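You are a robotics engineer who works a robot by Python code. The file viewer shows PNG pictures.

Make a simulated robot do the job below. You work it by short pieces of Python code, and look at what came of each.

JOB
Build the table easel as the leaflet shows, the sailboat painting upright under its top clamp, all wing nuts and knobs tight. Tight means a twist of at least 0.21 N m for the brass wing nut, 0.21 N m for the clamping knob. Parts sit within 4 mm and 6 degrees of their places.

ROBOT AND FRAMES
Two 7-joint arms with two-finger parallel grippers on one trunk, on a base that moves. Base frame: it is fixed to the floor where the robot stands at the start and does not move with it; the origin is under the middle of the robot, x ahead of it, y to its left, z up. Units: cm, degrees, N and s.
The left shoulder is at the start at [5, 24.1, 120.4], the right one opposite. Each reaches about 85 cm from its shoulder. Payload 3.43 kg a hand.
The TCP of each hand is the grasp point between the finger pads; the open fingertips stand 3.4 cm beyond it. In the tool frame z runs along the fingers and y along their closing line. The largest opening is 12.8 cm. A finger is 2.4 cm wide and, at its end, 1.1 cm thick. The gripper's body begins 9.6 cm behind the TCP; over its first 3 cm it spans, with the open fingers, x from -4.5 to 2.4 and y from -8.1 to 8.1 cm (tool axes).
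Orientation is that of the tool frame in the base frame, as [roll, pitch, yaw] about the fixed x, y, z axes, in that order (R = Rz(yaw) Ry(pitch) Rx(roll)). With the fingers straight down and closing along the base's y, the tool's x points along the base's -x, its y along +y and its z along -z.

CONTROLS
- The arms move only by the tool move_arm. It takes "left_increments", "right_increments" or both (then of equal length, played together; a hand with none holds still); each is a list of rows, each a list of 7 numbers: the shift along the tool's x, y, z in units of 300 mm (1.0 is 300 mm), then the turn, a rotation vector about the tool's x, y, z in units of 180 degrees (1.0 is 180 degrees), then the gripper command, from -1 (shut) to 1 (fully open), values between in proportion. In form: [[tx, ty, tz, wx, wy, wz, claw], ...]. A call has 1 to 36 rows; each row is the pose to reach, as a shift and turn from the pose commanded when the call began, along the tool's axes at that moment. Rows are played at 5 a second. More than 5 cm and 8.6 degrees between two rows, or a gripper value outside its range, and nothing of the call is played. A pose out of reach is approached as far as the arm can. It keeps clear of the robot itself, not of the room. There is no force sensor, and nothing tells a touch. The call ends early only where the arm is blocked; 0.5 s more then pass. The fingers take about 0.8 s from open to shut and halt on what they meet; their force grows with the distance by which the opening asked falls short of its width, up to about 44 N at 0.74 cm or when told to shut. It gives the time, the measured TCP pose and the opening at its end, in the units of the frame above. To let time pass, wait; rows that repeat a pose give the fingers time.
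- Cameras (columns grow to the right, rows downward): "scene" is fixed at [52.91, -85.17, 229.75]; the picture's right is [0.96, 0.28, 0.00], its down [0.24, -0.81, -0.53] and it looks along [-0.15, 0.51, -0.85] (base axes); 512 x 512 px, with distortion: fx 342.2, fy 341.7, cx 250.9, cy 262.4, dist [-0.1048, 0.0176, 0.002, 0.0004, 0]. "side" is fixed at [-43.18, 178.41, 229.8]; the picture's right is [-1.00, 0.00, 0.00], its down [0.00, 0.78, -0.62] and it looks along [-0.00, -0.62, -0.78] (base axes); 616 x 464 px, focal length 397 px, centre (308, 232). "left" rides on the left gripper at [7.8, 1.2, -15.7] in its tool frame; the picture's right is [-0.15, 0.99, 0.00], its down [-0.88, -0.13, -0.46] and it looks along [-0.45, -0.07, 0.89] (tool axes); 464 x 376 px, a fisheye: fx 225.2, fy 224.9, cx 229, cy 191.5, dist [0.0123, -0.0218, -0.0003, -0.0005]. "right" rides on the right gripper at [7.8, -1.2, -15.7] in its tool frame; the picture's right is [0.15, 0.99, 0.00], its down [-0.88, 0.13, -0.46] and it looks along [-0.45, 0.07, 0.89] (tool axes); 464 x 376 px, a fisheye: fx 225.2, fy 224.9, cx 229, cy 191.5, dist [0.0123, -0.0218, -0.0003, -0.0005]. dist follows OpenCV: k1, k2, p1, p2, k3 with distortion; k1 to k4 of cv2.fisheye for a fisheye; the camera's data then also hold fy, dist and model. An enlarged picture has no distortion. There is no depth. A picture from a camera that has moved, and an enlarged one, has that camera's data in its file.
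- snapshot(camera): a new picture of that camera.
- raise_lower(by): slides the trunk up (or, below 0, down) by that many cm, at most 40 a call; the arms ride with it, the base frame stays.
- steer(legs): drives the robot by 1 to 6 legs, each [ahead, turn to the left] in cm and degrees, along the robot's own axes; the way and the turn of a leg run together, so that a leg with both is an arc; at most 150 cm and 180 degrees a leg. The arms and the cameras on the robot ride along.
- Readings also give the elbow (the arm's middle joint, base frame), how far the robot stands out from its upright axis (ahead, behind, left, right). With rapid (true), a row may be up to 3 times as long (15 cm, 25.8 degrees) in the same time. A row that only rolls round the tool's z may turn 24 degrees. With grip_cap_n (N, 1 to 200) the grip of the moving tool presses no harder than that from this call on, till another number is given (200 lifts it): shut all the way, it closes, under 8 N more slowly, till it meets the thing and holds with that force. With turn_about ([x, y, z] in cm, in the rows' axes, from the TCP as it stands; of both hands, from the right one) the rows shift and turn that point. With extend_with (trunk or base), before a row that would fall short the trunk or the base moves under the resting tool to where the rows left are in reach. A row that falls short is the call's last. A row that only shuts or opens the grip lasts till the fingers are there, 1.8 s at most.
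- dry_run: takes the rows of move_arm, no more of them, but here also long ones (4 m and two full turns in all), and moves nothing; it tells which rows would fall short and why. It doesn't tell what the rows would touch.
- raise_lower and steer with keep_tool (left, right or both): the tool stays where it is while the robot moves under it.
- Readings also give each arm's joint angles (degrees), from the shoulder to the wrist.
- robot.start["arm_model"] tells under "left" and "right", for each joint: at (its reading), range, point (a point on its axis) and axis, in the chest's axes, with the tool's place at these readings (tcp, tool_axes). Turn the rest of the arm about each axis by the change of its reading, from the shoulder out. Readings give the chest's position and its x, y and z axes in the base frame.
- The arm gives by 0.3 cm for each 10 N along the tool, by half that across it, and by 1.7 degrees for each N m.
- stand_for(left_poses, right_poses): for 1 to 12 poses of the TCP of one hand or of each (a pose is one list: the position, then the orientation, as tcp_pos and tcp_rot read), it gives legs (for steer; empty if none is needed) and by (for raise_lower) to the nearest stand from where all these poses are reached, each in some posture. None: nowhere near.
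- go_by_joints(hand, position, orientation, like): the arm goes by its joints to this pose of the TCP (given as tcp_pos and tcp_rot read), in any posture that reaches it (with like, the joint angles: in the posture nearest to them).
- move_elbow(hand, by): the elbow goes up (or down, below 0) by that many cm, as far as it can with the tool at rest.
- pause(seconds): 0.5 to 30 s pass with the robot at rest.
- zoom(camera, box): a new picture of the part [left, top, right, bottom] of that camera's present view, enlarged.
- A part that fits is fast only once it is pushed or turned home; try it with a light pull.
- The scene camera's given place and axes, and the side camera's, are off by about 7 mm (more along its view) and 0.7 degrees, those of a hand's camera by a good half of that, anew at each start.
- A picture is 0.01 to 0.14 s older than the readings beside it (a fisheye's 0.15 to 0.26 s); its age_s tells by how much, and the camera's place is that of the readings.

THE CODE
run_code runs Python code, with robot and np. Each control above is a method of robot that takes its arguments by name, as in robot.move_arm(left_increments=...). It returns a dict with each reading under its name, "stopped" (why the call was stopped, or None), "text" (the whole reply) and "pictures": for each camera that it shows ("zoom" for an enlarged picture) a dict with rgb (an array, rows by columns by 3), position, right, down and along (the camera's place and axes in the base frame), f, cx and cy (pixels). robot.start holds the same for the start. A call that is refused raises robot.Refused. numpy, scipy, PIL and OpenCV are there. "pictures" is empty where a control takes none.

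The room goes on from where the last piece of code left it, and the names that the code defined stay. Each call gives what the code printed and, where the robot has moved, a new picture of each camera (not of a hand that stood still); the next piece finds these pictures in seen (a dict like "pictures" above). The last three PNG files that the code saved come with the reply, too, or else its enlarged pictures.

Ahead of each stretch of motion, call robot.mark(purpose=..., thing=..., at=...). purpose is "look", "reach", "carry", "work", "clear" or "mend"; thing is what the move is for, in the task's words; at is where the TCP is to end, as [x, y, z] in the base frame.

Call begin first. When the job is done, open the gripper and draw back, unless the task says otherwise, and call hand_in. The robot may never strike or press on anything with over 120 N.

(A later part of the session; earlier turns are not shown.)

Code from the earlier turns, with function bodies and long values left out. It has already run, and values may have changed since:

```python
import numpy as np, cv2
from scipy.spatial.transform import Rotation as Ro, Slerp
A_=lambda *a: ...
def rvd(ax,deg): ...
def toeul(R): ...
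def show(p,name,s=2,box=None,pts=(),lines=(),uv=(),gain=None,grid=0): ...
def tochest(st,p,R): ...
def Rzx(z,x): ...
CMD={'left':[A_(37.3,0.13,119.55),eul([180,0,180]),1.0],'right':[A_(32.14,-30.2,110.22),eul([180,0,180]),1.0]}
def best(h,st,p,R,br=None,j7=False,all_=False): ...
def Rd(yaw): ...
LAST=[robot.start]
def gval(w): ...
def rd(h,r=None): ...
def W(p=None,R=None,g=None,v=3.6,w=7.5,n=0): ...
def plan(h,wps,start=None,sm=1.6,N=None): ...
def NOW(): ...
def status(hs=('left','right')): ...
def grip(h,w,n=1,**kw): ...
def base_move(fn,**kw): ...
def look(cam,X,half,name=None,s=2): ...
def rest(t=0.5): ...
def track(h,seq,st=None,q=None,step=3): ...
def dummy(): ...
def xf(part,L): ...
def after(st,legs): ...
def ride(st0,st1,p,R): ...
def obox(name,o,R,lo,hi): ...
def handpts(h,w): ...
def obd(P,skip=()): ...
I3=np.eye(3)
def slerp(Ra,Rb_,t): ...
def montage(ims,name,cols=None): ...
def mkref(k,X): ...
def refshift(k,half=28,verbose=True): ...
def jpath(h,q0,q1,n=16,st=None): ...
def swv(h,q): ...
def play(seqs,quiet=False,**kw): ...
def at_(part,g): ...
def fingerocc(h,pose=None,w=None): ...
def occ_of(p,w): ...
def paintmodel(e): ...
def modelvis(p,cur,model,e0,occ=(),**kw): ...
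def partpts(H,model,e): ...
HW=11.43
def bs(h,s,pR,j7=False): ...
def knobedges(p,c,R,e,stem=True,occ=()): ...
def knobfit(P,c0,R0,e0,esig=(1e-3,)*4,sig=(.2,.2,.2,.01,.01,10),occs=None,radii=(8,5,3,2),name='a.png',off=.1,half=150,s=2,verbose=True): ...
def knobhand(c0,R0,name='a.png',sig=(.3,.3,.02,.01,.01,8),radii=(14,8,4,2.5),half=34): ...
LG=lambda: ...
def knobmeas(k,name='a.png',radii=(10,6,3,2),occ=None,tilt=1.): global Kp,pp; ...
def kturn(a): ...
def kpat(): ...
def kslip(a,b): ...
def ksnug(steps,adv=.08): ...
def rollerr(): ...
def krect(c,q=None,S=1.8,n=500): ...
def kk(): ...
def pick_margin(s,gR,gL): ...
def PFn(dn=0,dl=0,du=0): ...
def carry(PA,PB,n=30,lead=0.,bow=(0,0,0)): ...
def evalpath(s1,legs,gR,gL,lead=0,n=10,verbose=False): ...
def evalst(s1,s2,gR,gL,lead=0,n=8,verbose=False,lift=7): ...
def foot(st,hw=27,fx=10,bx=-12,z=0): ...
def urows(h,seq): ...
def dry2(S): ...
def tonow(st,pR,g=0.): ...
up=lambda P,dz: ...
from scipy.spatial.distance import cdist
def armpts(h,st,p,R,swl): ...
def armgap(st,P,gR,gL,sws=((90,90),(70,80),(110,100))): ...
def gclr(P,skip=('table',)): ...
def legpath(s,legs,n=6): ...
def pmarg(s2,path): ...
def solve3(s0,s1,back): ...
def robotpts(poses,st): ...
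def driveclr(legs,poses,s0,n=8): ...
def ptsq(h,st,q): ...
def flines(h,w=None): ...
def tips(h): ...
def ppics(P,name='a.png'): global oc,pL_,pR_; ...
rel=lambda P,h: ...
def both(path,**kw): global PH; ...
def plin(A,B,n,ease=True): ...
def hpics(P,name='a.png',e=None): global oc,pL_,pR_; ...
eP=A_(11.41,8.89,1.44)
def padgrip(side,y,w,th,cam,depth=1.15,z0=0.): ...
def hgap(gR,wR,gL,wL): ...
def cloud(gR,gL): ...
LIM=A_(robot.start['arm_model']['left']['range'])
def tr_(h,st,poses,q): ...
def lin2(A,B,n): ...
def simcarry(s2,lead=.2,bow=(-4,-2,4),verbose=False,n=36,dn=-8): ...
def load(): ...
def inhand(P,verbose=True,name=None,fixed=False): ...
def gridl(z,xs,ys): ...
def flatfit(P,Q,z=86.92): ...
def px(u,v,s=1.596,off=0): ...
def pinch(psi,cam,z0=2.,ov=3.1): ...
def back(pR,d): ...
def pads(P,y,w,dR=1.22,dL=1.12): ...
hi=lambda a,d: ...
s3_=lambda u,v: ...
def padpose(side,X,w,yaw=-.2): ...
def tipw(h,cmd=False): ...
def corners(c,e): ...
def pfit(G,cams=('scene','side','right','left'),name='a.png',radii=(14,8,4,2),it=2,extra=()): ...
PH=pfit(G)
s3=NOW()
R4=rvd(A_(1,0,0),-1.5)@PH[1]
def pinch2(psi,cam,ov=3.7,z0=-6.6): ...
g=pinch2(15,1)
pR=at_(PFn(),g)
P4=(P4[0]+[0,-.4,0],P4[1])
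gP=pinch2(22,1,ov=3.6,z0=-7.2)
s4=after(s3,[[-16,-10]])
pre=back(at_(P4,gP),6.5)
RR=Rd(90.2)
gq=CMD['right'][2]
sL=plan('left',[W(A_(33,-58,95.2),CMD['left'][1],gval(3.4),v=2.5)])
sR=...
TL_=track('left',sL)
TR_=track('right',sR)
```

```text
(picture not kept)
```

```python
mkref('tray',A_(77.4,-65.05,86.0))
robot.mark(purpose='mend',thing='sailboat painting',at=[48.95,-54.65,89.5])
sR2=sR+[(A_(48.95,y,89.5),RR,gq) for y in (-50.5,-51.1,-51.8,-52.5,-53.2,-53.9,-54.4,-54.65)]
r=play({'right':sR2,'left':sL}); rest()
PH=pfit(P4); print(PH[0],corners(PH,eP)); refshift('tray')
```

```text
right t 727.3 pos [ 48.96 -54.55  89.51] err(tool) [-0.1  -0.01 -0.01] [-0.1 -0.1 -0. ] w 9.65 q [ 84   4 -96  64  88 -82 -29] chest z 120.84
left t 727.3 pos [ 33.06 -57.86  95.21] err(tool) [0.14  0.059 0.012] [ 0.1  -0.16  0.15] w 3.42 q [  96    7 -101  117   70  -85   21] chest z 120.84
[ 48.911 -64.558  88.238] [[ 37.47 -55.87  86.06]
 [ 37.54 -73.59  87.53]
 [ 60.29 -55.77  86.07]
 [ 60.36 -73.49  87.54]]
tray shift (n,l,u) [ 0. -0. -0.] [1.0, 1.0] 0.0
at 728 s; pictures: scene, right, left, side, a.png
```

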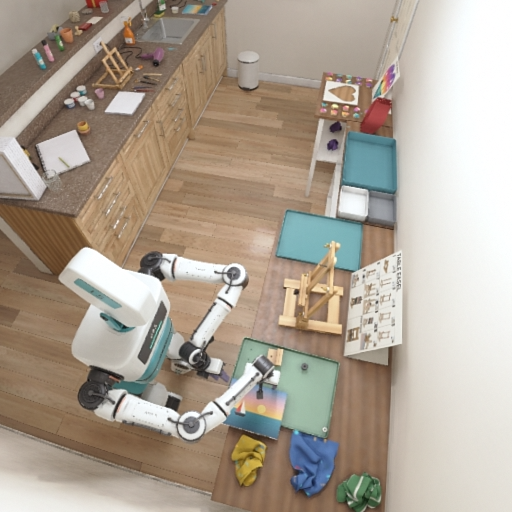

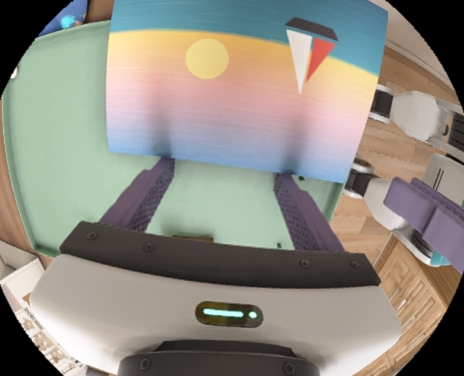

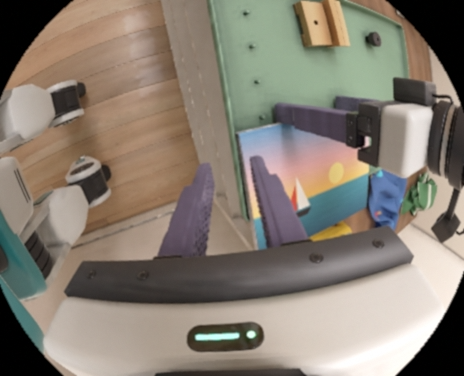

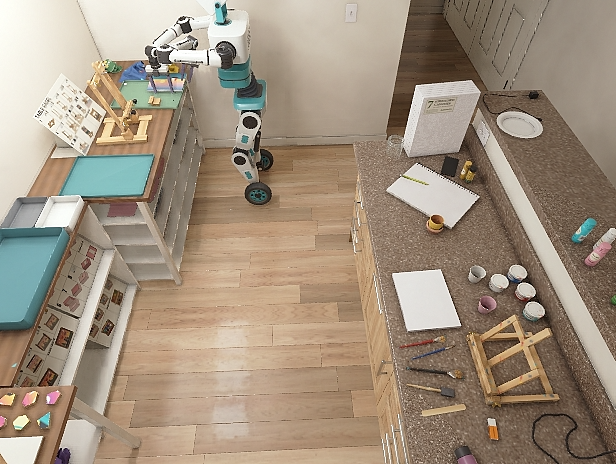

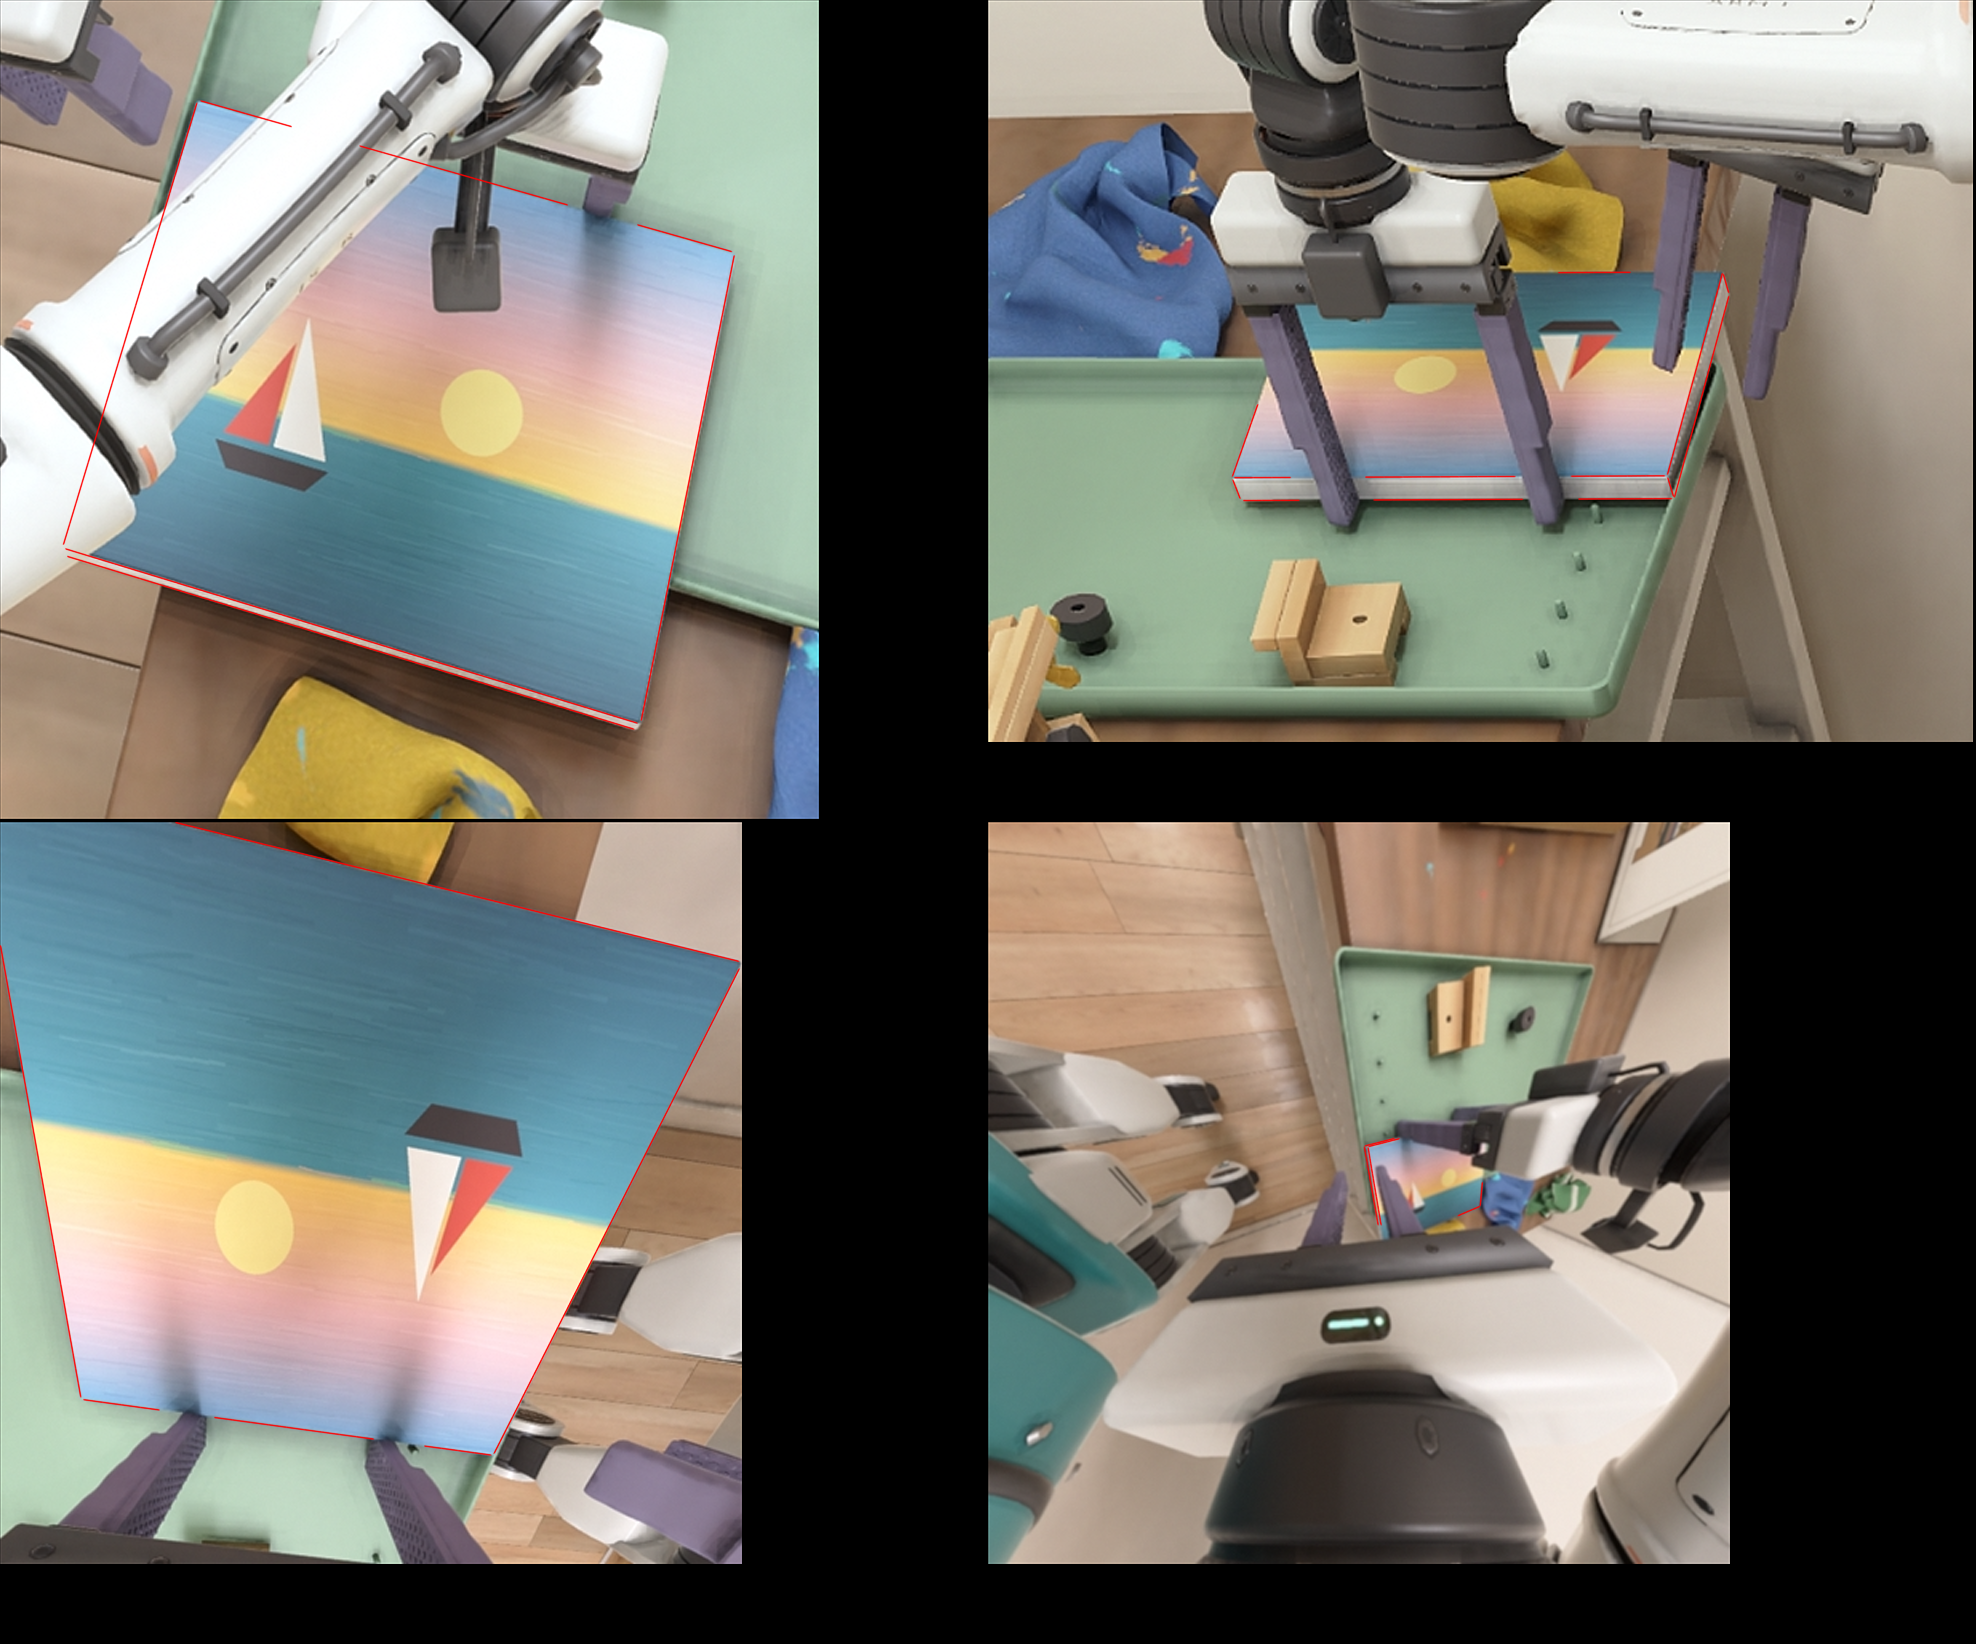

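```python
P4=PH; s3=NOW(); LEG4=[[-13,-12]]; s4=after(s3,LEG4); print(s4)
sR=plan('right',[W(A_(49,-53.9,92.5),RR,gq,v=1.5),W(A_(52.5,-57,107),RR,gval(4))])
TR_=track('right',sR); qR=TR_[-1,:7]; A,pA,RA=ptsq('right',s4,qR); hr=np.vstack(list(handpts('right',4).values()))@RA.T+pA
print(qR.round(),'right min y',A[:,1].min()-6,hr[:,1].min(),pA.round(1))
pl4=ride(s3,s4,*CMD['left'][:2]); pre=back(at_(P4,gP),5.5)
mid=((pl4[0]+pre[0])/2+[2.5,0,1.5],slerp(pl4[1],pre[1],.5))
sL=plan('left',[W(*mid,gval(3.4)),W(*pre,gval(3.0),v=2.5)],start=(*pl4,CMD['left'][2]))
TL_=track('left',sL+[(*at_(P4,gP),0),(*at_(up(P4,6),gP),0)],s4)
for i in range(0,len(TL_)):
    B,pB,RB=ptsq('left',s4,TL_[i,:7]); hl=np.vstack(list(handpts('left',3.4).values()))@RB.T+pB
    pc=tochest(s4,pB-23.6*RB[:,2],RB)[0]
    if i%2==0 or i>=len(TL_)-2: print(i,pB.round(1),'axes %.1f hh %.1f ra-lh %.1f la-rh %.1f'%(cdist(A,B).min(),cdist(hr,hl).min(),cdist(A,hl).min()-5.5,cdist(B,hr).min()-5.5),'xmax %.1f'%hl[:,0].max(),'wrist',pc.round(),TL_[i,:7].round())
```

```text
(np.float64(-16.156874306028094), np.float64(-54.859045043398), -11.0, 120.84)
[100.   3. -88.  54.  96. -98. -38.] right min y -91.12278897215984 -78.46870047036835 [ 38.1 -67.4 107. ]
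0 [ 19.5 -64.5  95.1] axes 23.1 hh 10.7 ra-lh 12.2 la-rh 12.4 xmax 23.7 wrist [28. -2. -4.] [  96.    7. -102.  118.   68.  -85.   23.]
2 [ 22.8 -65.2  94.3] axes 25.1 hh 10.0 ra-lh 13.9 la-rh 13.1 xmax 27.4 wrist [27. -1. -7.] [  96.    6. -109.  119.   52.  -85.   29.]
4 [ 26.5 -66.   93.4] axes 28.1 hh 9.1 ra-lh 14.2 la-rh 12.3 xmax 31.2 wrist [ 26.  -1. -12.] [  94.    4. -118.  118.   34.  -86.   36.]
6 [ 29.2 -66.9  92. ] axes 29.2 hh 8.8 ra-lh 15.9 la-rh 12.5 xmax 33.8 wrist [ 26.  -0. -18.] [  90.    0. -127.  113.   16.  -90.   43.]
8 [ 31.  -67.7  90. ] axes 29.8 hh 10.0 ra-lh 19.1 la-rh 13.9 xmax 35.2 wrist [ 26.   0. -26.] [  83.   -5. -137.  104.    1.  -96.   50.]
10 [ 32.6 -68.4  88.2] axes 30.5 hh 11.5 ra-lh 22.3 la-rh 15.4 xmax 36.3 wrist [ 27.   0. -33.] [  76.   -9. -144.   90.   -9. -100.   56.]
12 [ 38.  -70.6  88. ] axes 30.1 hh 9.7 ra-lh 20.4 la-rh 12.9 xmax 41.6 wrist [ 33.  -1. -34.] [  75.  -11. -145.   77.  -10.  -90.   57.]
13 [ 38.  -70.6  94. ] axes 27.9 hh 5.7 ra-lh 14.9 la-rh 8.0 xmax 41.6 wrist [ 33.  -1. -28.] [  84.   -8. -141.   89.   -7.  -93.   54.]
at 728 s; pictures: none, as the robot has not moved
```

```python
obox('tray',np.zeros(3),I3,A_(36.6,-68.4,85),A_(78.8,-37.2,87.1)); obox('paint',P4[0],P4[1],A_(0,-HW,-eP[1]),A_(1.44,HW,eP[1]))
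pre=back(at_(P4,gP),6.)
q,sw,B,sc,El=best('left',s4,*pre,j7=True,all_=True)
for i in np.where((B==0)&(sw>=40)&(sw<=110))[0]: print(sw[i],q[i].round(),round(float(sc[i]),1),El[i].round())
qg=q[np.where((B==0)&(sw==80))[0][0]]
for p,R,qq,J in jpath('left',LAST[0]['left_joint angles'],qg,10,s4):
    hl=np.vstack(list(handpts('left',3.4).values()))@R.T+p; print(p.round(1),'%.1f %s'%obd(hl),'hh %.1f'%cdist(hr,hl).min(),tochest(s4,p-23.6*R[:,2],R)[0].round())
T=track('left',[(*x,0) for x in lin2(pre,at_(P4,gP),3)+lin2(at_(P4,gP),at_(up(P4,6),gP),3)],s4,qg); print(T[:,:7].round())
```

```text
40.0 [ 25.  12. -79.  88. -69. -64.  14.] -5.8 [ 18.  28. -28.]
50.0 [ 32.  12. -88.  88. -63. -71.  17.] -0.8 [ 21.  29. -26.]
60.0 [ 39.  12. -97.  88. -57. -77.  21.] 5.0 [ 24.  29. -24.]
70.0 [  45.   11. -106.   88.  -51.  -82.   25.] 11.5 [ 27.  28. -22.]
80.0 [  52.    9. -114.   88.  -44.  -88.   30.] 18.4 [ 29.  27. -20.]
90.0 [  58.    5. -122.   88.  -37.  -92.   35.] 16.3 [ 31.  25. -17.]
100.0 [  63.    1. -130.   88.  -30.  -96.   41.] 13.6 [ 32.  23. -15.]
110.0 [  68.   -3. -137.   88.  -22.  -99.   48.] 10.0 [ 33.  21. -13.]
[ 19.  -64.4  95.3] 14.8 tray hh 10.6 [28. -2. -4.]
[ 22.5 -66.   94. ] 11.0 tray hh 8.5 [29. -3. -6.]
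[ 25.8 -67.1  92.8] 7.7 tray hh 6.7 [30. -3. -9.]
[ 28.8 -67.8  91.8] 4.9 paint hh 5.7 [ 31.  -3. -12.]
[ 31.3 -68.2  90.9] 2.6 paint hh 5.2 [ 31.  -3. -15.]
[ 33.3 -68.3  90.2] 1.1 paint hh 5.0 [ 31.  -2. -18.]
[ 34.6 -68.3  89.5] 0.0 tray hh 5.5 [ 31.  -2. -21.]
[ 35.2 -68.3  89. ] 0.0 tray hh 6.9 [ 31.  -2. -24.]
[ 35.1 -68.2  88.6] 0.0 tray hh 8.8 [ 30.  -1. -27.]
[ 34.1 -68.2  88.2] 0.0 tray hh 11.2 [ 29.  -0. -31.]
[ 32.4 -68.4  87.8] 0.7 tray hh 11.9 [ 27.   0. -34.]
[[  53.    8. -113.   84.  -43.  -85.   31.]
 [  54.    7. -112.   81.  -42.  -82.   32.]
 [  55.    5. -111.   77.  -41.  -79.   33.]
 [  57.    7. -110.   81.  -40.  -80.   31.]
 [  58.    8. -109.   85.  -38.  -80.   28.]
 [  60.    9. -108.   89.  -37.  -81.   26.]]
at 728 s; pictures: none, as the robot has not moved
```

```python
qL=A_(LAST[0]['left_joint angles']); print(swv('left',qL),LAST[0]['left_elbow'])
def tryp(q,off,f):
    mid=((pl4[0]+pre[0])/2+off,slerp(pl4[1],pre[1],f)); s=plan('left',[W(*mid,gval(3.4)),W(*pre,gval(3.0),v=2.5)],start=(*pl4,CMD['left'][2]))
    T=track('left',s+[(*at_(P4,gP),0)],s4,q)[:,:7]; mg=np.minimum(T-LIM[:,0],LIM[:,1]-T)
    c=min(obd(np.vstack(list(handpts('left',3.4).values()))@R.T+p)[0] for p,R,g in s[:-2])
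    return 'm %.0f sw %.0f clr %.1f'%(mg.min(),swv('left',T[-1]),c),T[-1].round()
for off,f in (([2.5,0,1.5],.5),([2.5,6,1.5],.5),([2.5,-6,1.5],.5),([4,0,6],.6),([0,0,-5],.4)):
    print(off,f,*tryp(qL,A_(off),f))
for sw in (80,70,60):
    B=armpts('left',s4,*pl4,sw); print(sw,B[2].round(1),B[0].round(),*tryp(B[0],A_(2.5,0,1.5),.5))
```

```text
100.60963342822316 [32.09, -29.64, 123.64]
[2.5, 0, 1.5] 0.5 m 1 sw 127 clr 1.8 [  75.  -11. -145.   77.  -10.  -90.   58.]
[2.5, 6, 1.5] 0.5 m 4 sw 123 clr 1.8 [  73.   -9. -142.   77.  -13.  -90.   55.]
[2.5, -6, 1.5] 0.5 m 1 sw 127 clr 2.1 [  75.  -11. -145.   77.  -10.  -90.   58.]
[4, 0, 6] 0.6 m 1 sw 127 clr 1.7 [  75.  -11. -145.   77.  -10.  -90.   58.]
[0, 0, -5] 0.4 m 1 sw 127 clr 2.1 [  75.  -11. -145.   77.  -10.  -90.   58.]
80 [ 23.6 -35.6 114.6] [  78.    8.  -88.  117.   59. -101.   14.] m 14 sw 107 clr 1.8 [  67.   -2. -130.   77.  -25.  -87.   46.]
70 [ 22.4 -35.8 110.4] [  70.    7.  -81.  117.   53. -109.    9.] m 7 sw 97 clr 1.8 [  62.    2. -123.   77.  -32.  -84.   40.]
60 [ 20.6 -36.3 106.5] [  62.    6.  -75.  117.   46. -115.    3.] m 1 sw 88 clr 1.8 [  57.    4. -115.   77.  -38.  -80.   35.]
at 728 s; pictures: none, as the robot has not moved
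```

```python
robot.mark(purpose='clear',thing='sailboat painting',at=[52.5,-57,107.])
r=play({'right':sR})
robot.mark(purpose='reach',thing='sailboat painting',at=[float(v) for v in pre[0]])
base_move(robot.steer,legs=LEG4); s4=NOW()
r=robot.move_elbow(hand='left',by=-9.5); LAST[0]=r; print(r['stopped'],r['left_elbow'],swv('left',A_(r['left_joint angles'])))
pl4=tuple(CMD['left'][:2]); mid=((pl4[0]+pre[0])/2+[1.5,0,1.5],slerp(pl4[1],pre[1],.5))
sL=plan('left',[W(*mid,gval(3.4)),W(*pre,gval(3.0),v=2.5)])
t=dry2({'left':sL+[(*at_(P4,gP),0),(*at_(up(P4,6),gP),0)]}); print(t); assert 'every row' in t
r=play({'left':sL}); rest()
q=look('left',P4[0]+P4[1]@A_(.7,9,-6),70); oc=[fingerocc('left')]
montage([show(q,None,2.1,lines=xf(P4,modelvis(q,P4,paintmodel,eP,occ=oc)(eP))+flines('left')),show(look('right',P4[0]+P4[1]@A_(.7,11,-6),70),None,2.1,lines=xf(P4,modelvis(q,P4,paintmodel,eP,occ=oc)(eP))+flines('left'))],'a.png')
```

```text
right t 729.9 pos [ 52.35 -57.09 107.14] err(tool) [ 0.089  0.15  -0.14 ] [-0.1 -0.2 -0. ] w 5.26 q [ 99   4 -86  54  96 -99 -38] chest z 120.85
None [-15.55, -55.45, -11.0] [-15.87, -54.99, 120.79] [62.0, 28.0, 32.2, 30.6]
None [23.94, -35.55, 114.46] 79.23073546366594
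every row is in reach
left t 736.3 pos [ 32.41 -68.27  87.65] err(tool) [ 0.101 -0.157 -0.01 ] [ 0.03 -0.18  0.18] w 3.03 q [  60    4 -126   88  -34  -94   38] chest z 120.93
at 737 s; pictures: scene, right, left, side, a.png
```

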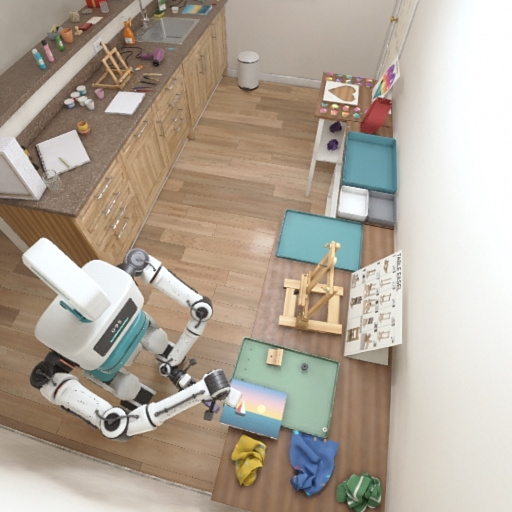

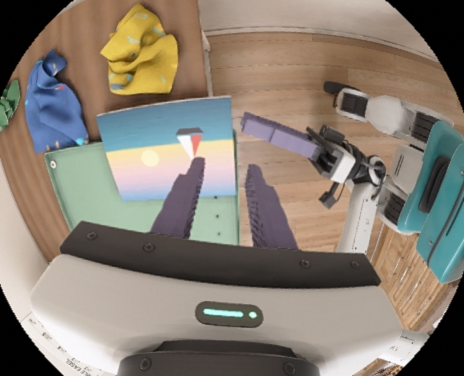

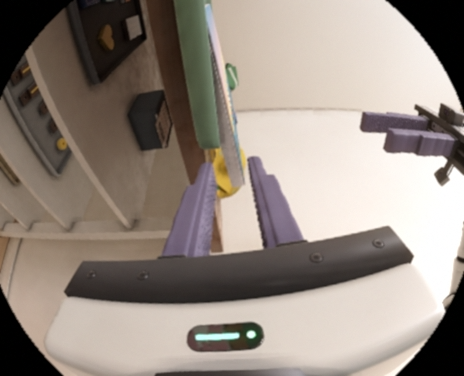

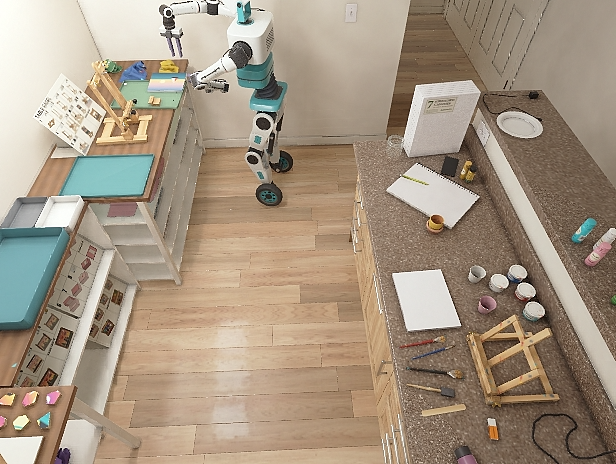

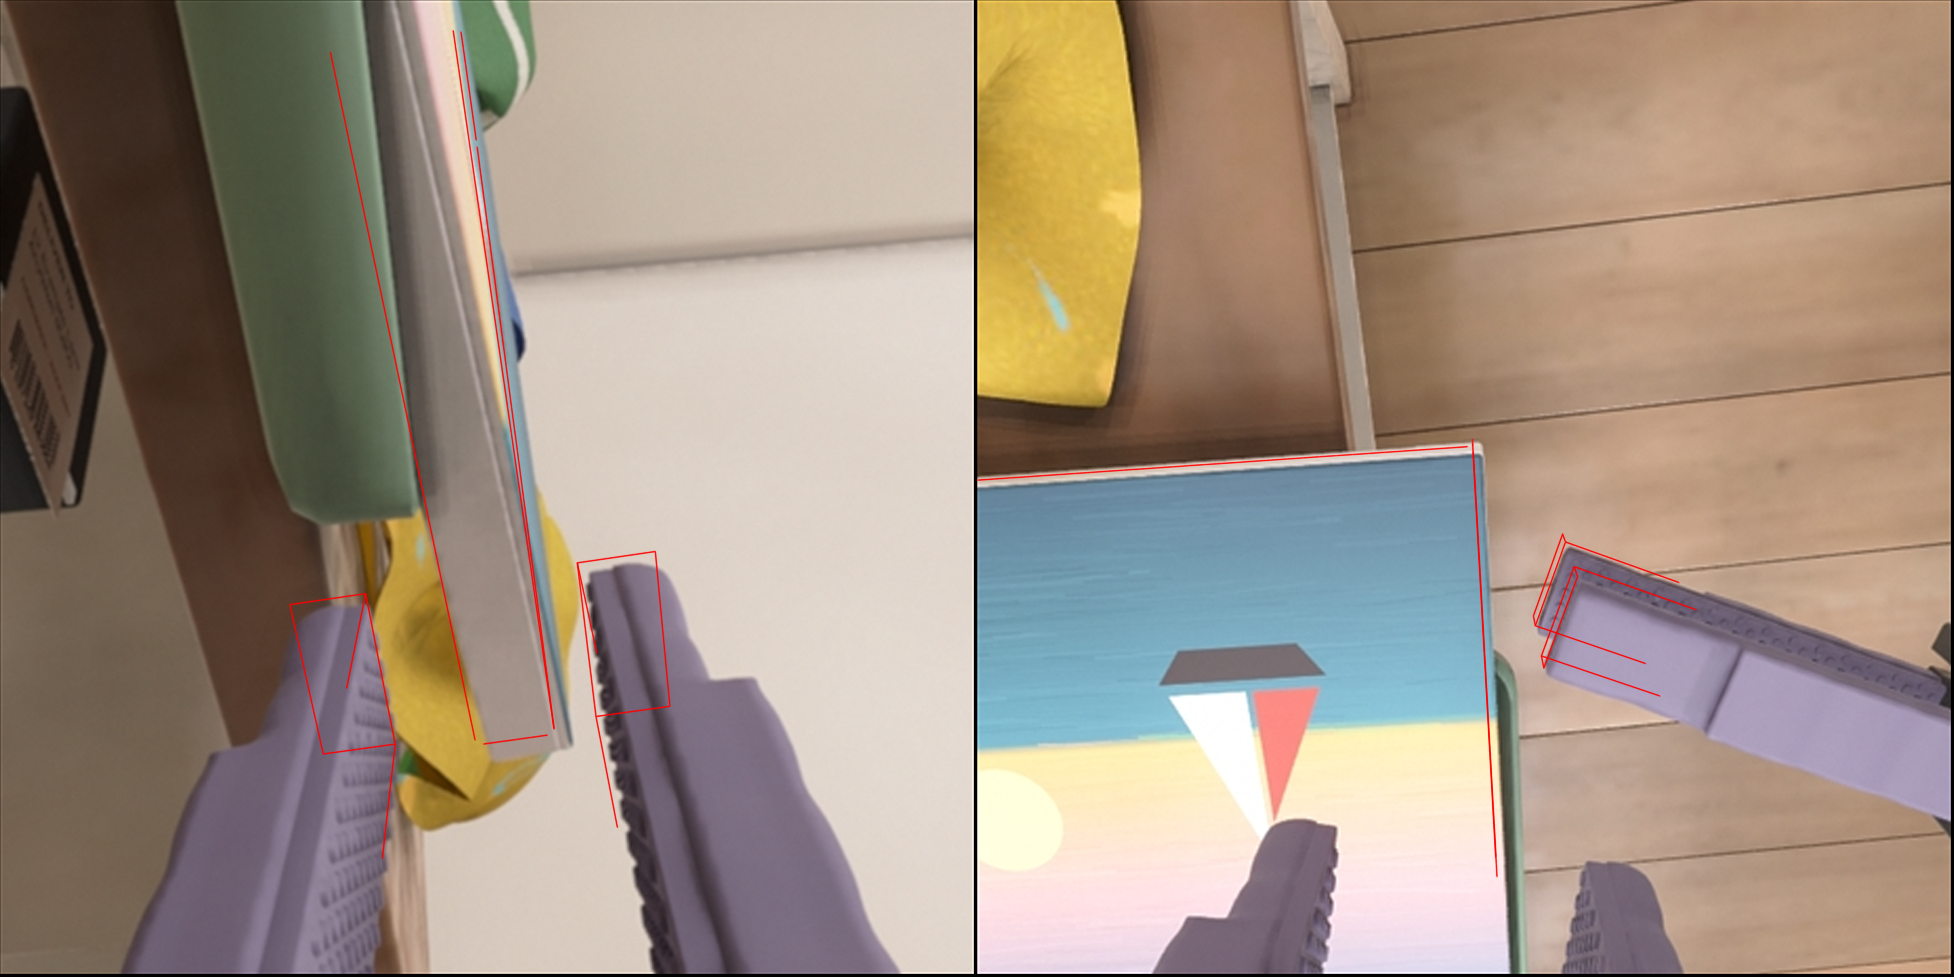

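```python
tp=at_(P4,gP); tp=(tp[0]+[0,0,.1],tp[1])
robot.mark(purpose='reach',thing='sailboat painting',at=[float(v) for v in tp[0]])
r=play({'left':plan('left',[W(*tp,gval(3.0),v=1.3)])}); rest()
pT,RT=rd('left'); print('tcp in painting',P4[1].T@(pT-P4[0]),'want',gP[0])
c=pfit(P4,cams=('scene','side','right'),name=None); print(corners(c,eP))
assert np.abs(c[0]-P4[0]).max()<.3
grip('left',0,grip_cap_n=25); rest(); status(['left'])
q=look('left',P4[0]+P4[1]@A_(.7,9,-6),70)
montage([show(q,None,2.1),show(look('right',P4[0]+P4[1]@A_(.7,11,-6),70),None,2.1)],'a.png')
```

```text
left t 738.5 pos [ 38.12 -70.54  87.93] err(tool) [ 0.103 -0.17   0.137] [ 0.03 -0.18  0.18] w 3.03 q [  60    3 -119   77  -35  -82   38] chest z 120.81
tcp in painting [ 0.798 10.847 -5.86 ] want [ 0.72  10.982 -5.926]
[[ 37.47 -55.96  85.48]
 [ 37.55 -73.58  87.83]
 [ 60.29 -55.85  85.48]
 [ 60.37 -73.48  87.83]]
left t 740.7 pos [ 38.09 -70.58  87.94] err(tool) [ 0.054 -0.164  0.124] [ 0.03 -0.18  0.08] w 1.17 q [  60    3 -119   77  -35  -82   38] chest z 120.81
left t 741.2 pos [ 38.11 -70.58  87.96] err(tool) [ 0.06  -0.144  0.143] [ 0.03 -0.18  0.08] w 1.16 q [  60    3 -119   77  -35  -82   38] chest z 120.81
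at 741 s; pictures: scene, left, side, a.png
```

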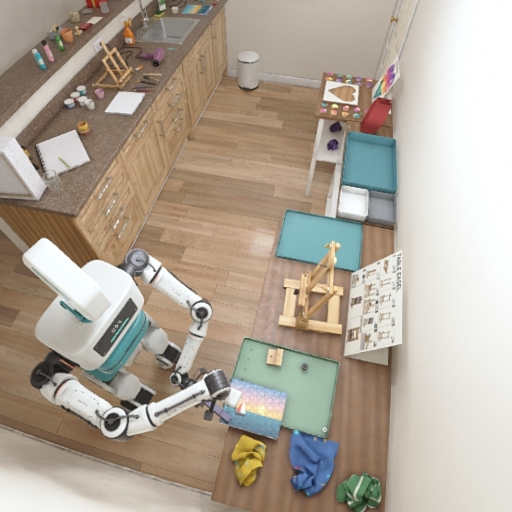

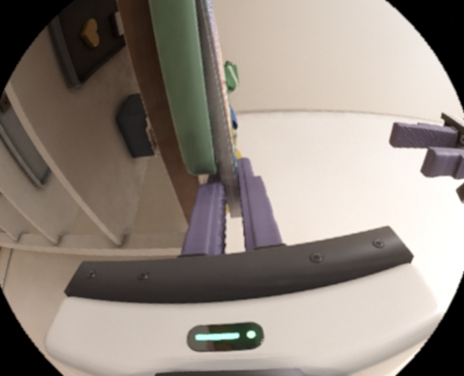

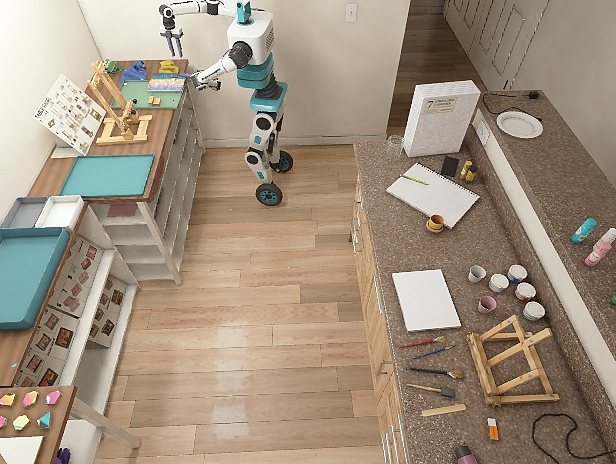

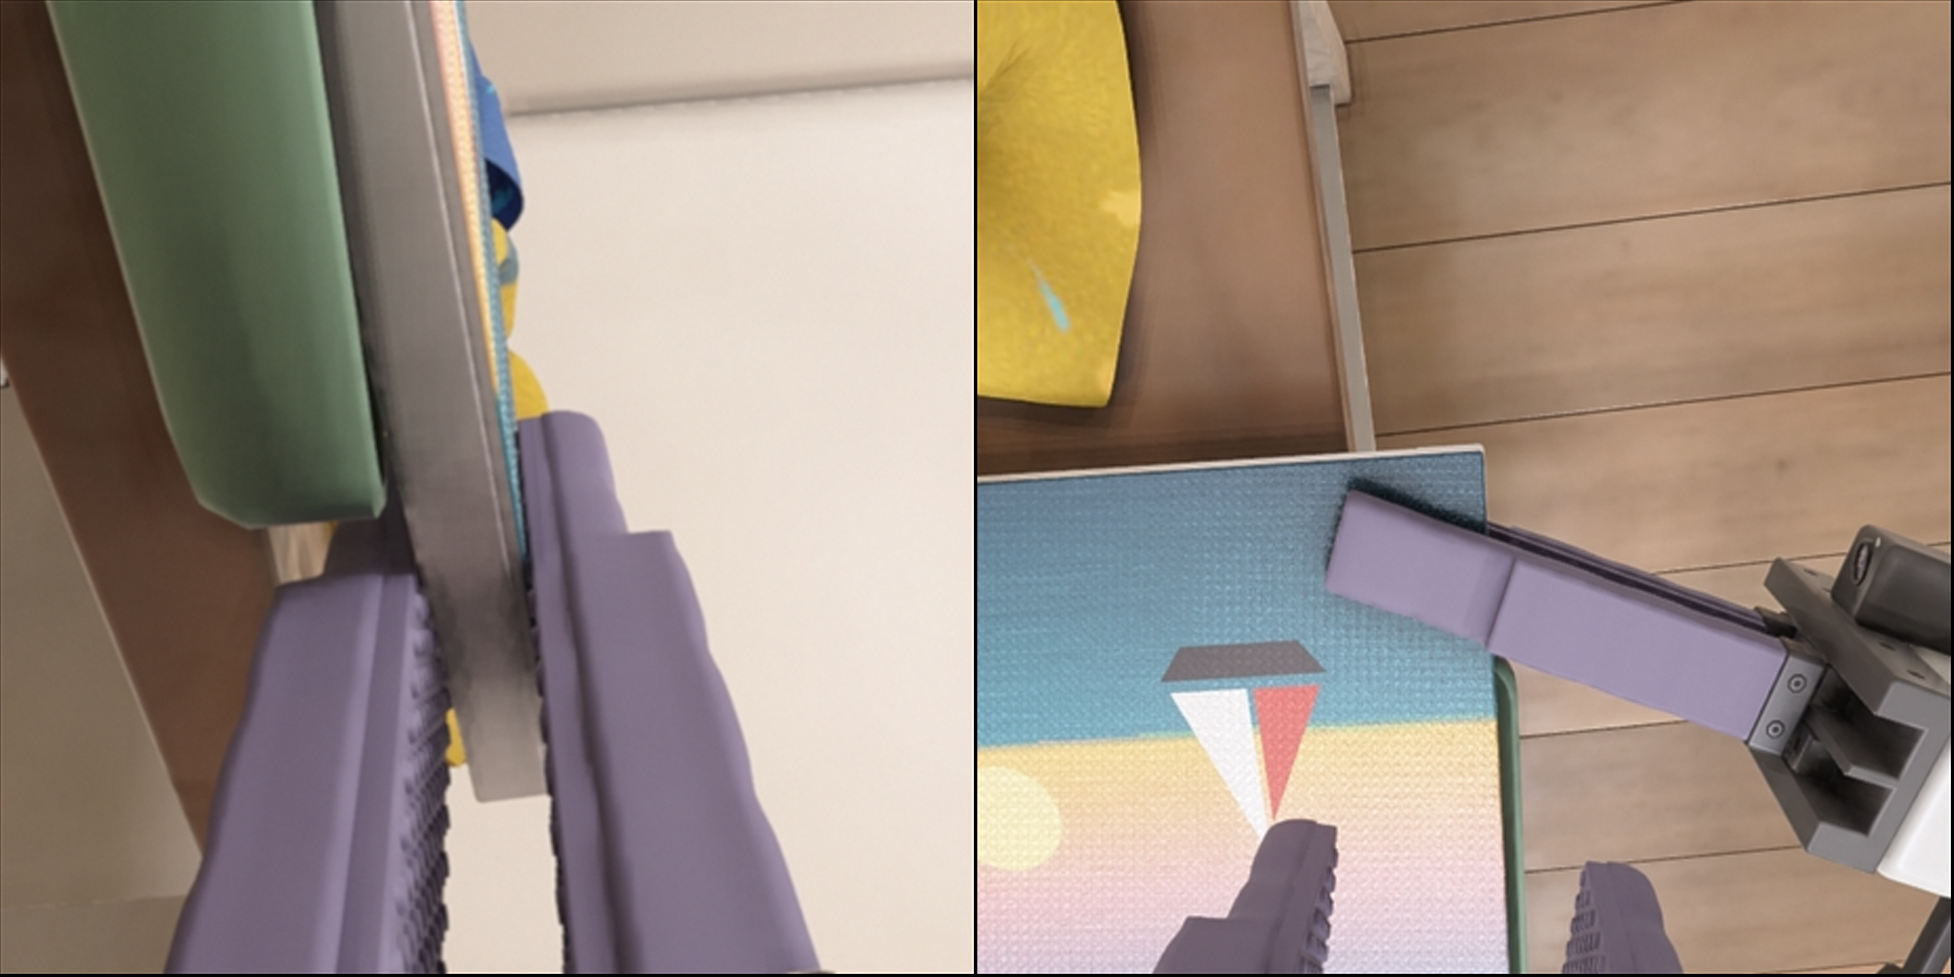

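```python
p0,R0,g0=CMD['left']
robot.mark(purpose='carry',thing='sailboat painting',at=[float(v) for v in p0+[0,0,5]])
r=play({'left':plan('left',[W(p0+[.2,0,5],R0,g0,v=1.1)])}); rest()
def heldP(H):
    pT,RT=rd('left'); return pT+RT@H[0],RT@H[1]
def toH(P):
    pT,RT=rd('left'); return RT.T@(P[0]-pT),RT.T@P[1]
HP=(-gP[1].T@gP[0],gP[1].T)
c=pfit(heldP(HP),cams=('scene','side','right')); print(corners(c,eP)); H1=toH(c)
print('slip',HP[1].T@(H1[0]-HP[0]),np.degrees(Ro.from_matrix(HP[1].T@H1[1]).as_rotvec())); HP=H1; print(refshift('tray'))
```

```text
left t 742.8 pos [ 38.28 -70.52  93.02] err(tool) [ 0.1   -0.079  0.095] [ 0.03 -0.18  0.08] w 1.16 q [  65    6 -116   87  -32  -84   32] chest z 120.99
[[ 37.7  -55.81  90.95]
 [ 37.72 -73.52  92.44]
 [ 60.52 -55.79  90.91]
 [ 60.54 -73.5   92.4 ]]
slip [0.138 0.129 0.029] [0.001 0.146 0.153]
tray shift (n,l,u) [ 0. -0. -0.] [1.0, 1.0] 0.0
[ 0. -0. -0.]
at 743 s; pictures: scene, left, side, a.png
```

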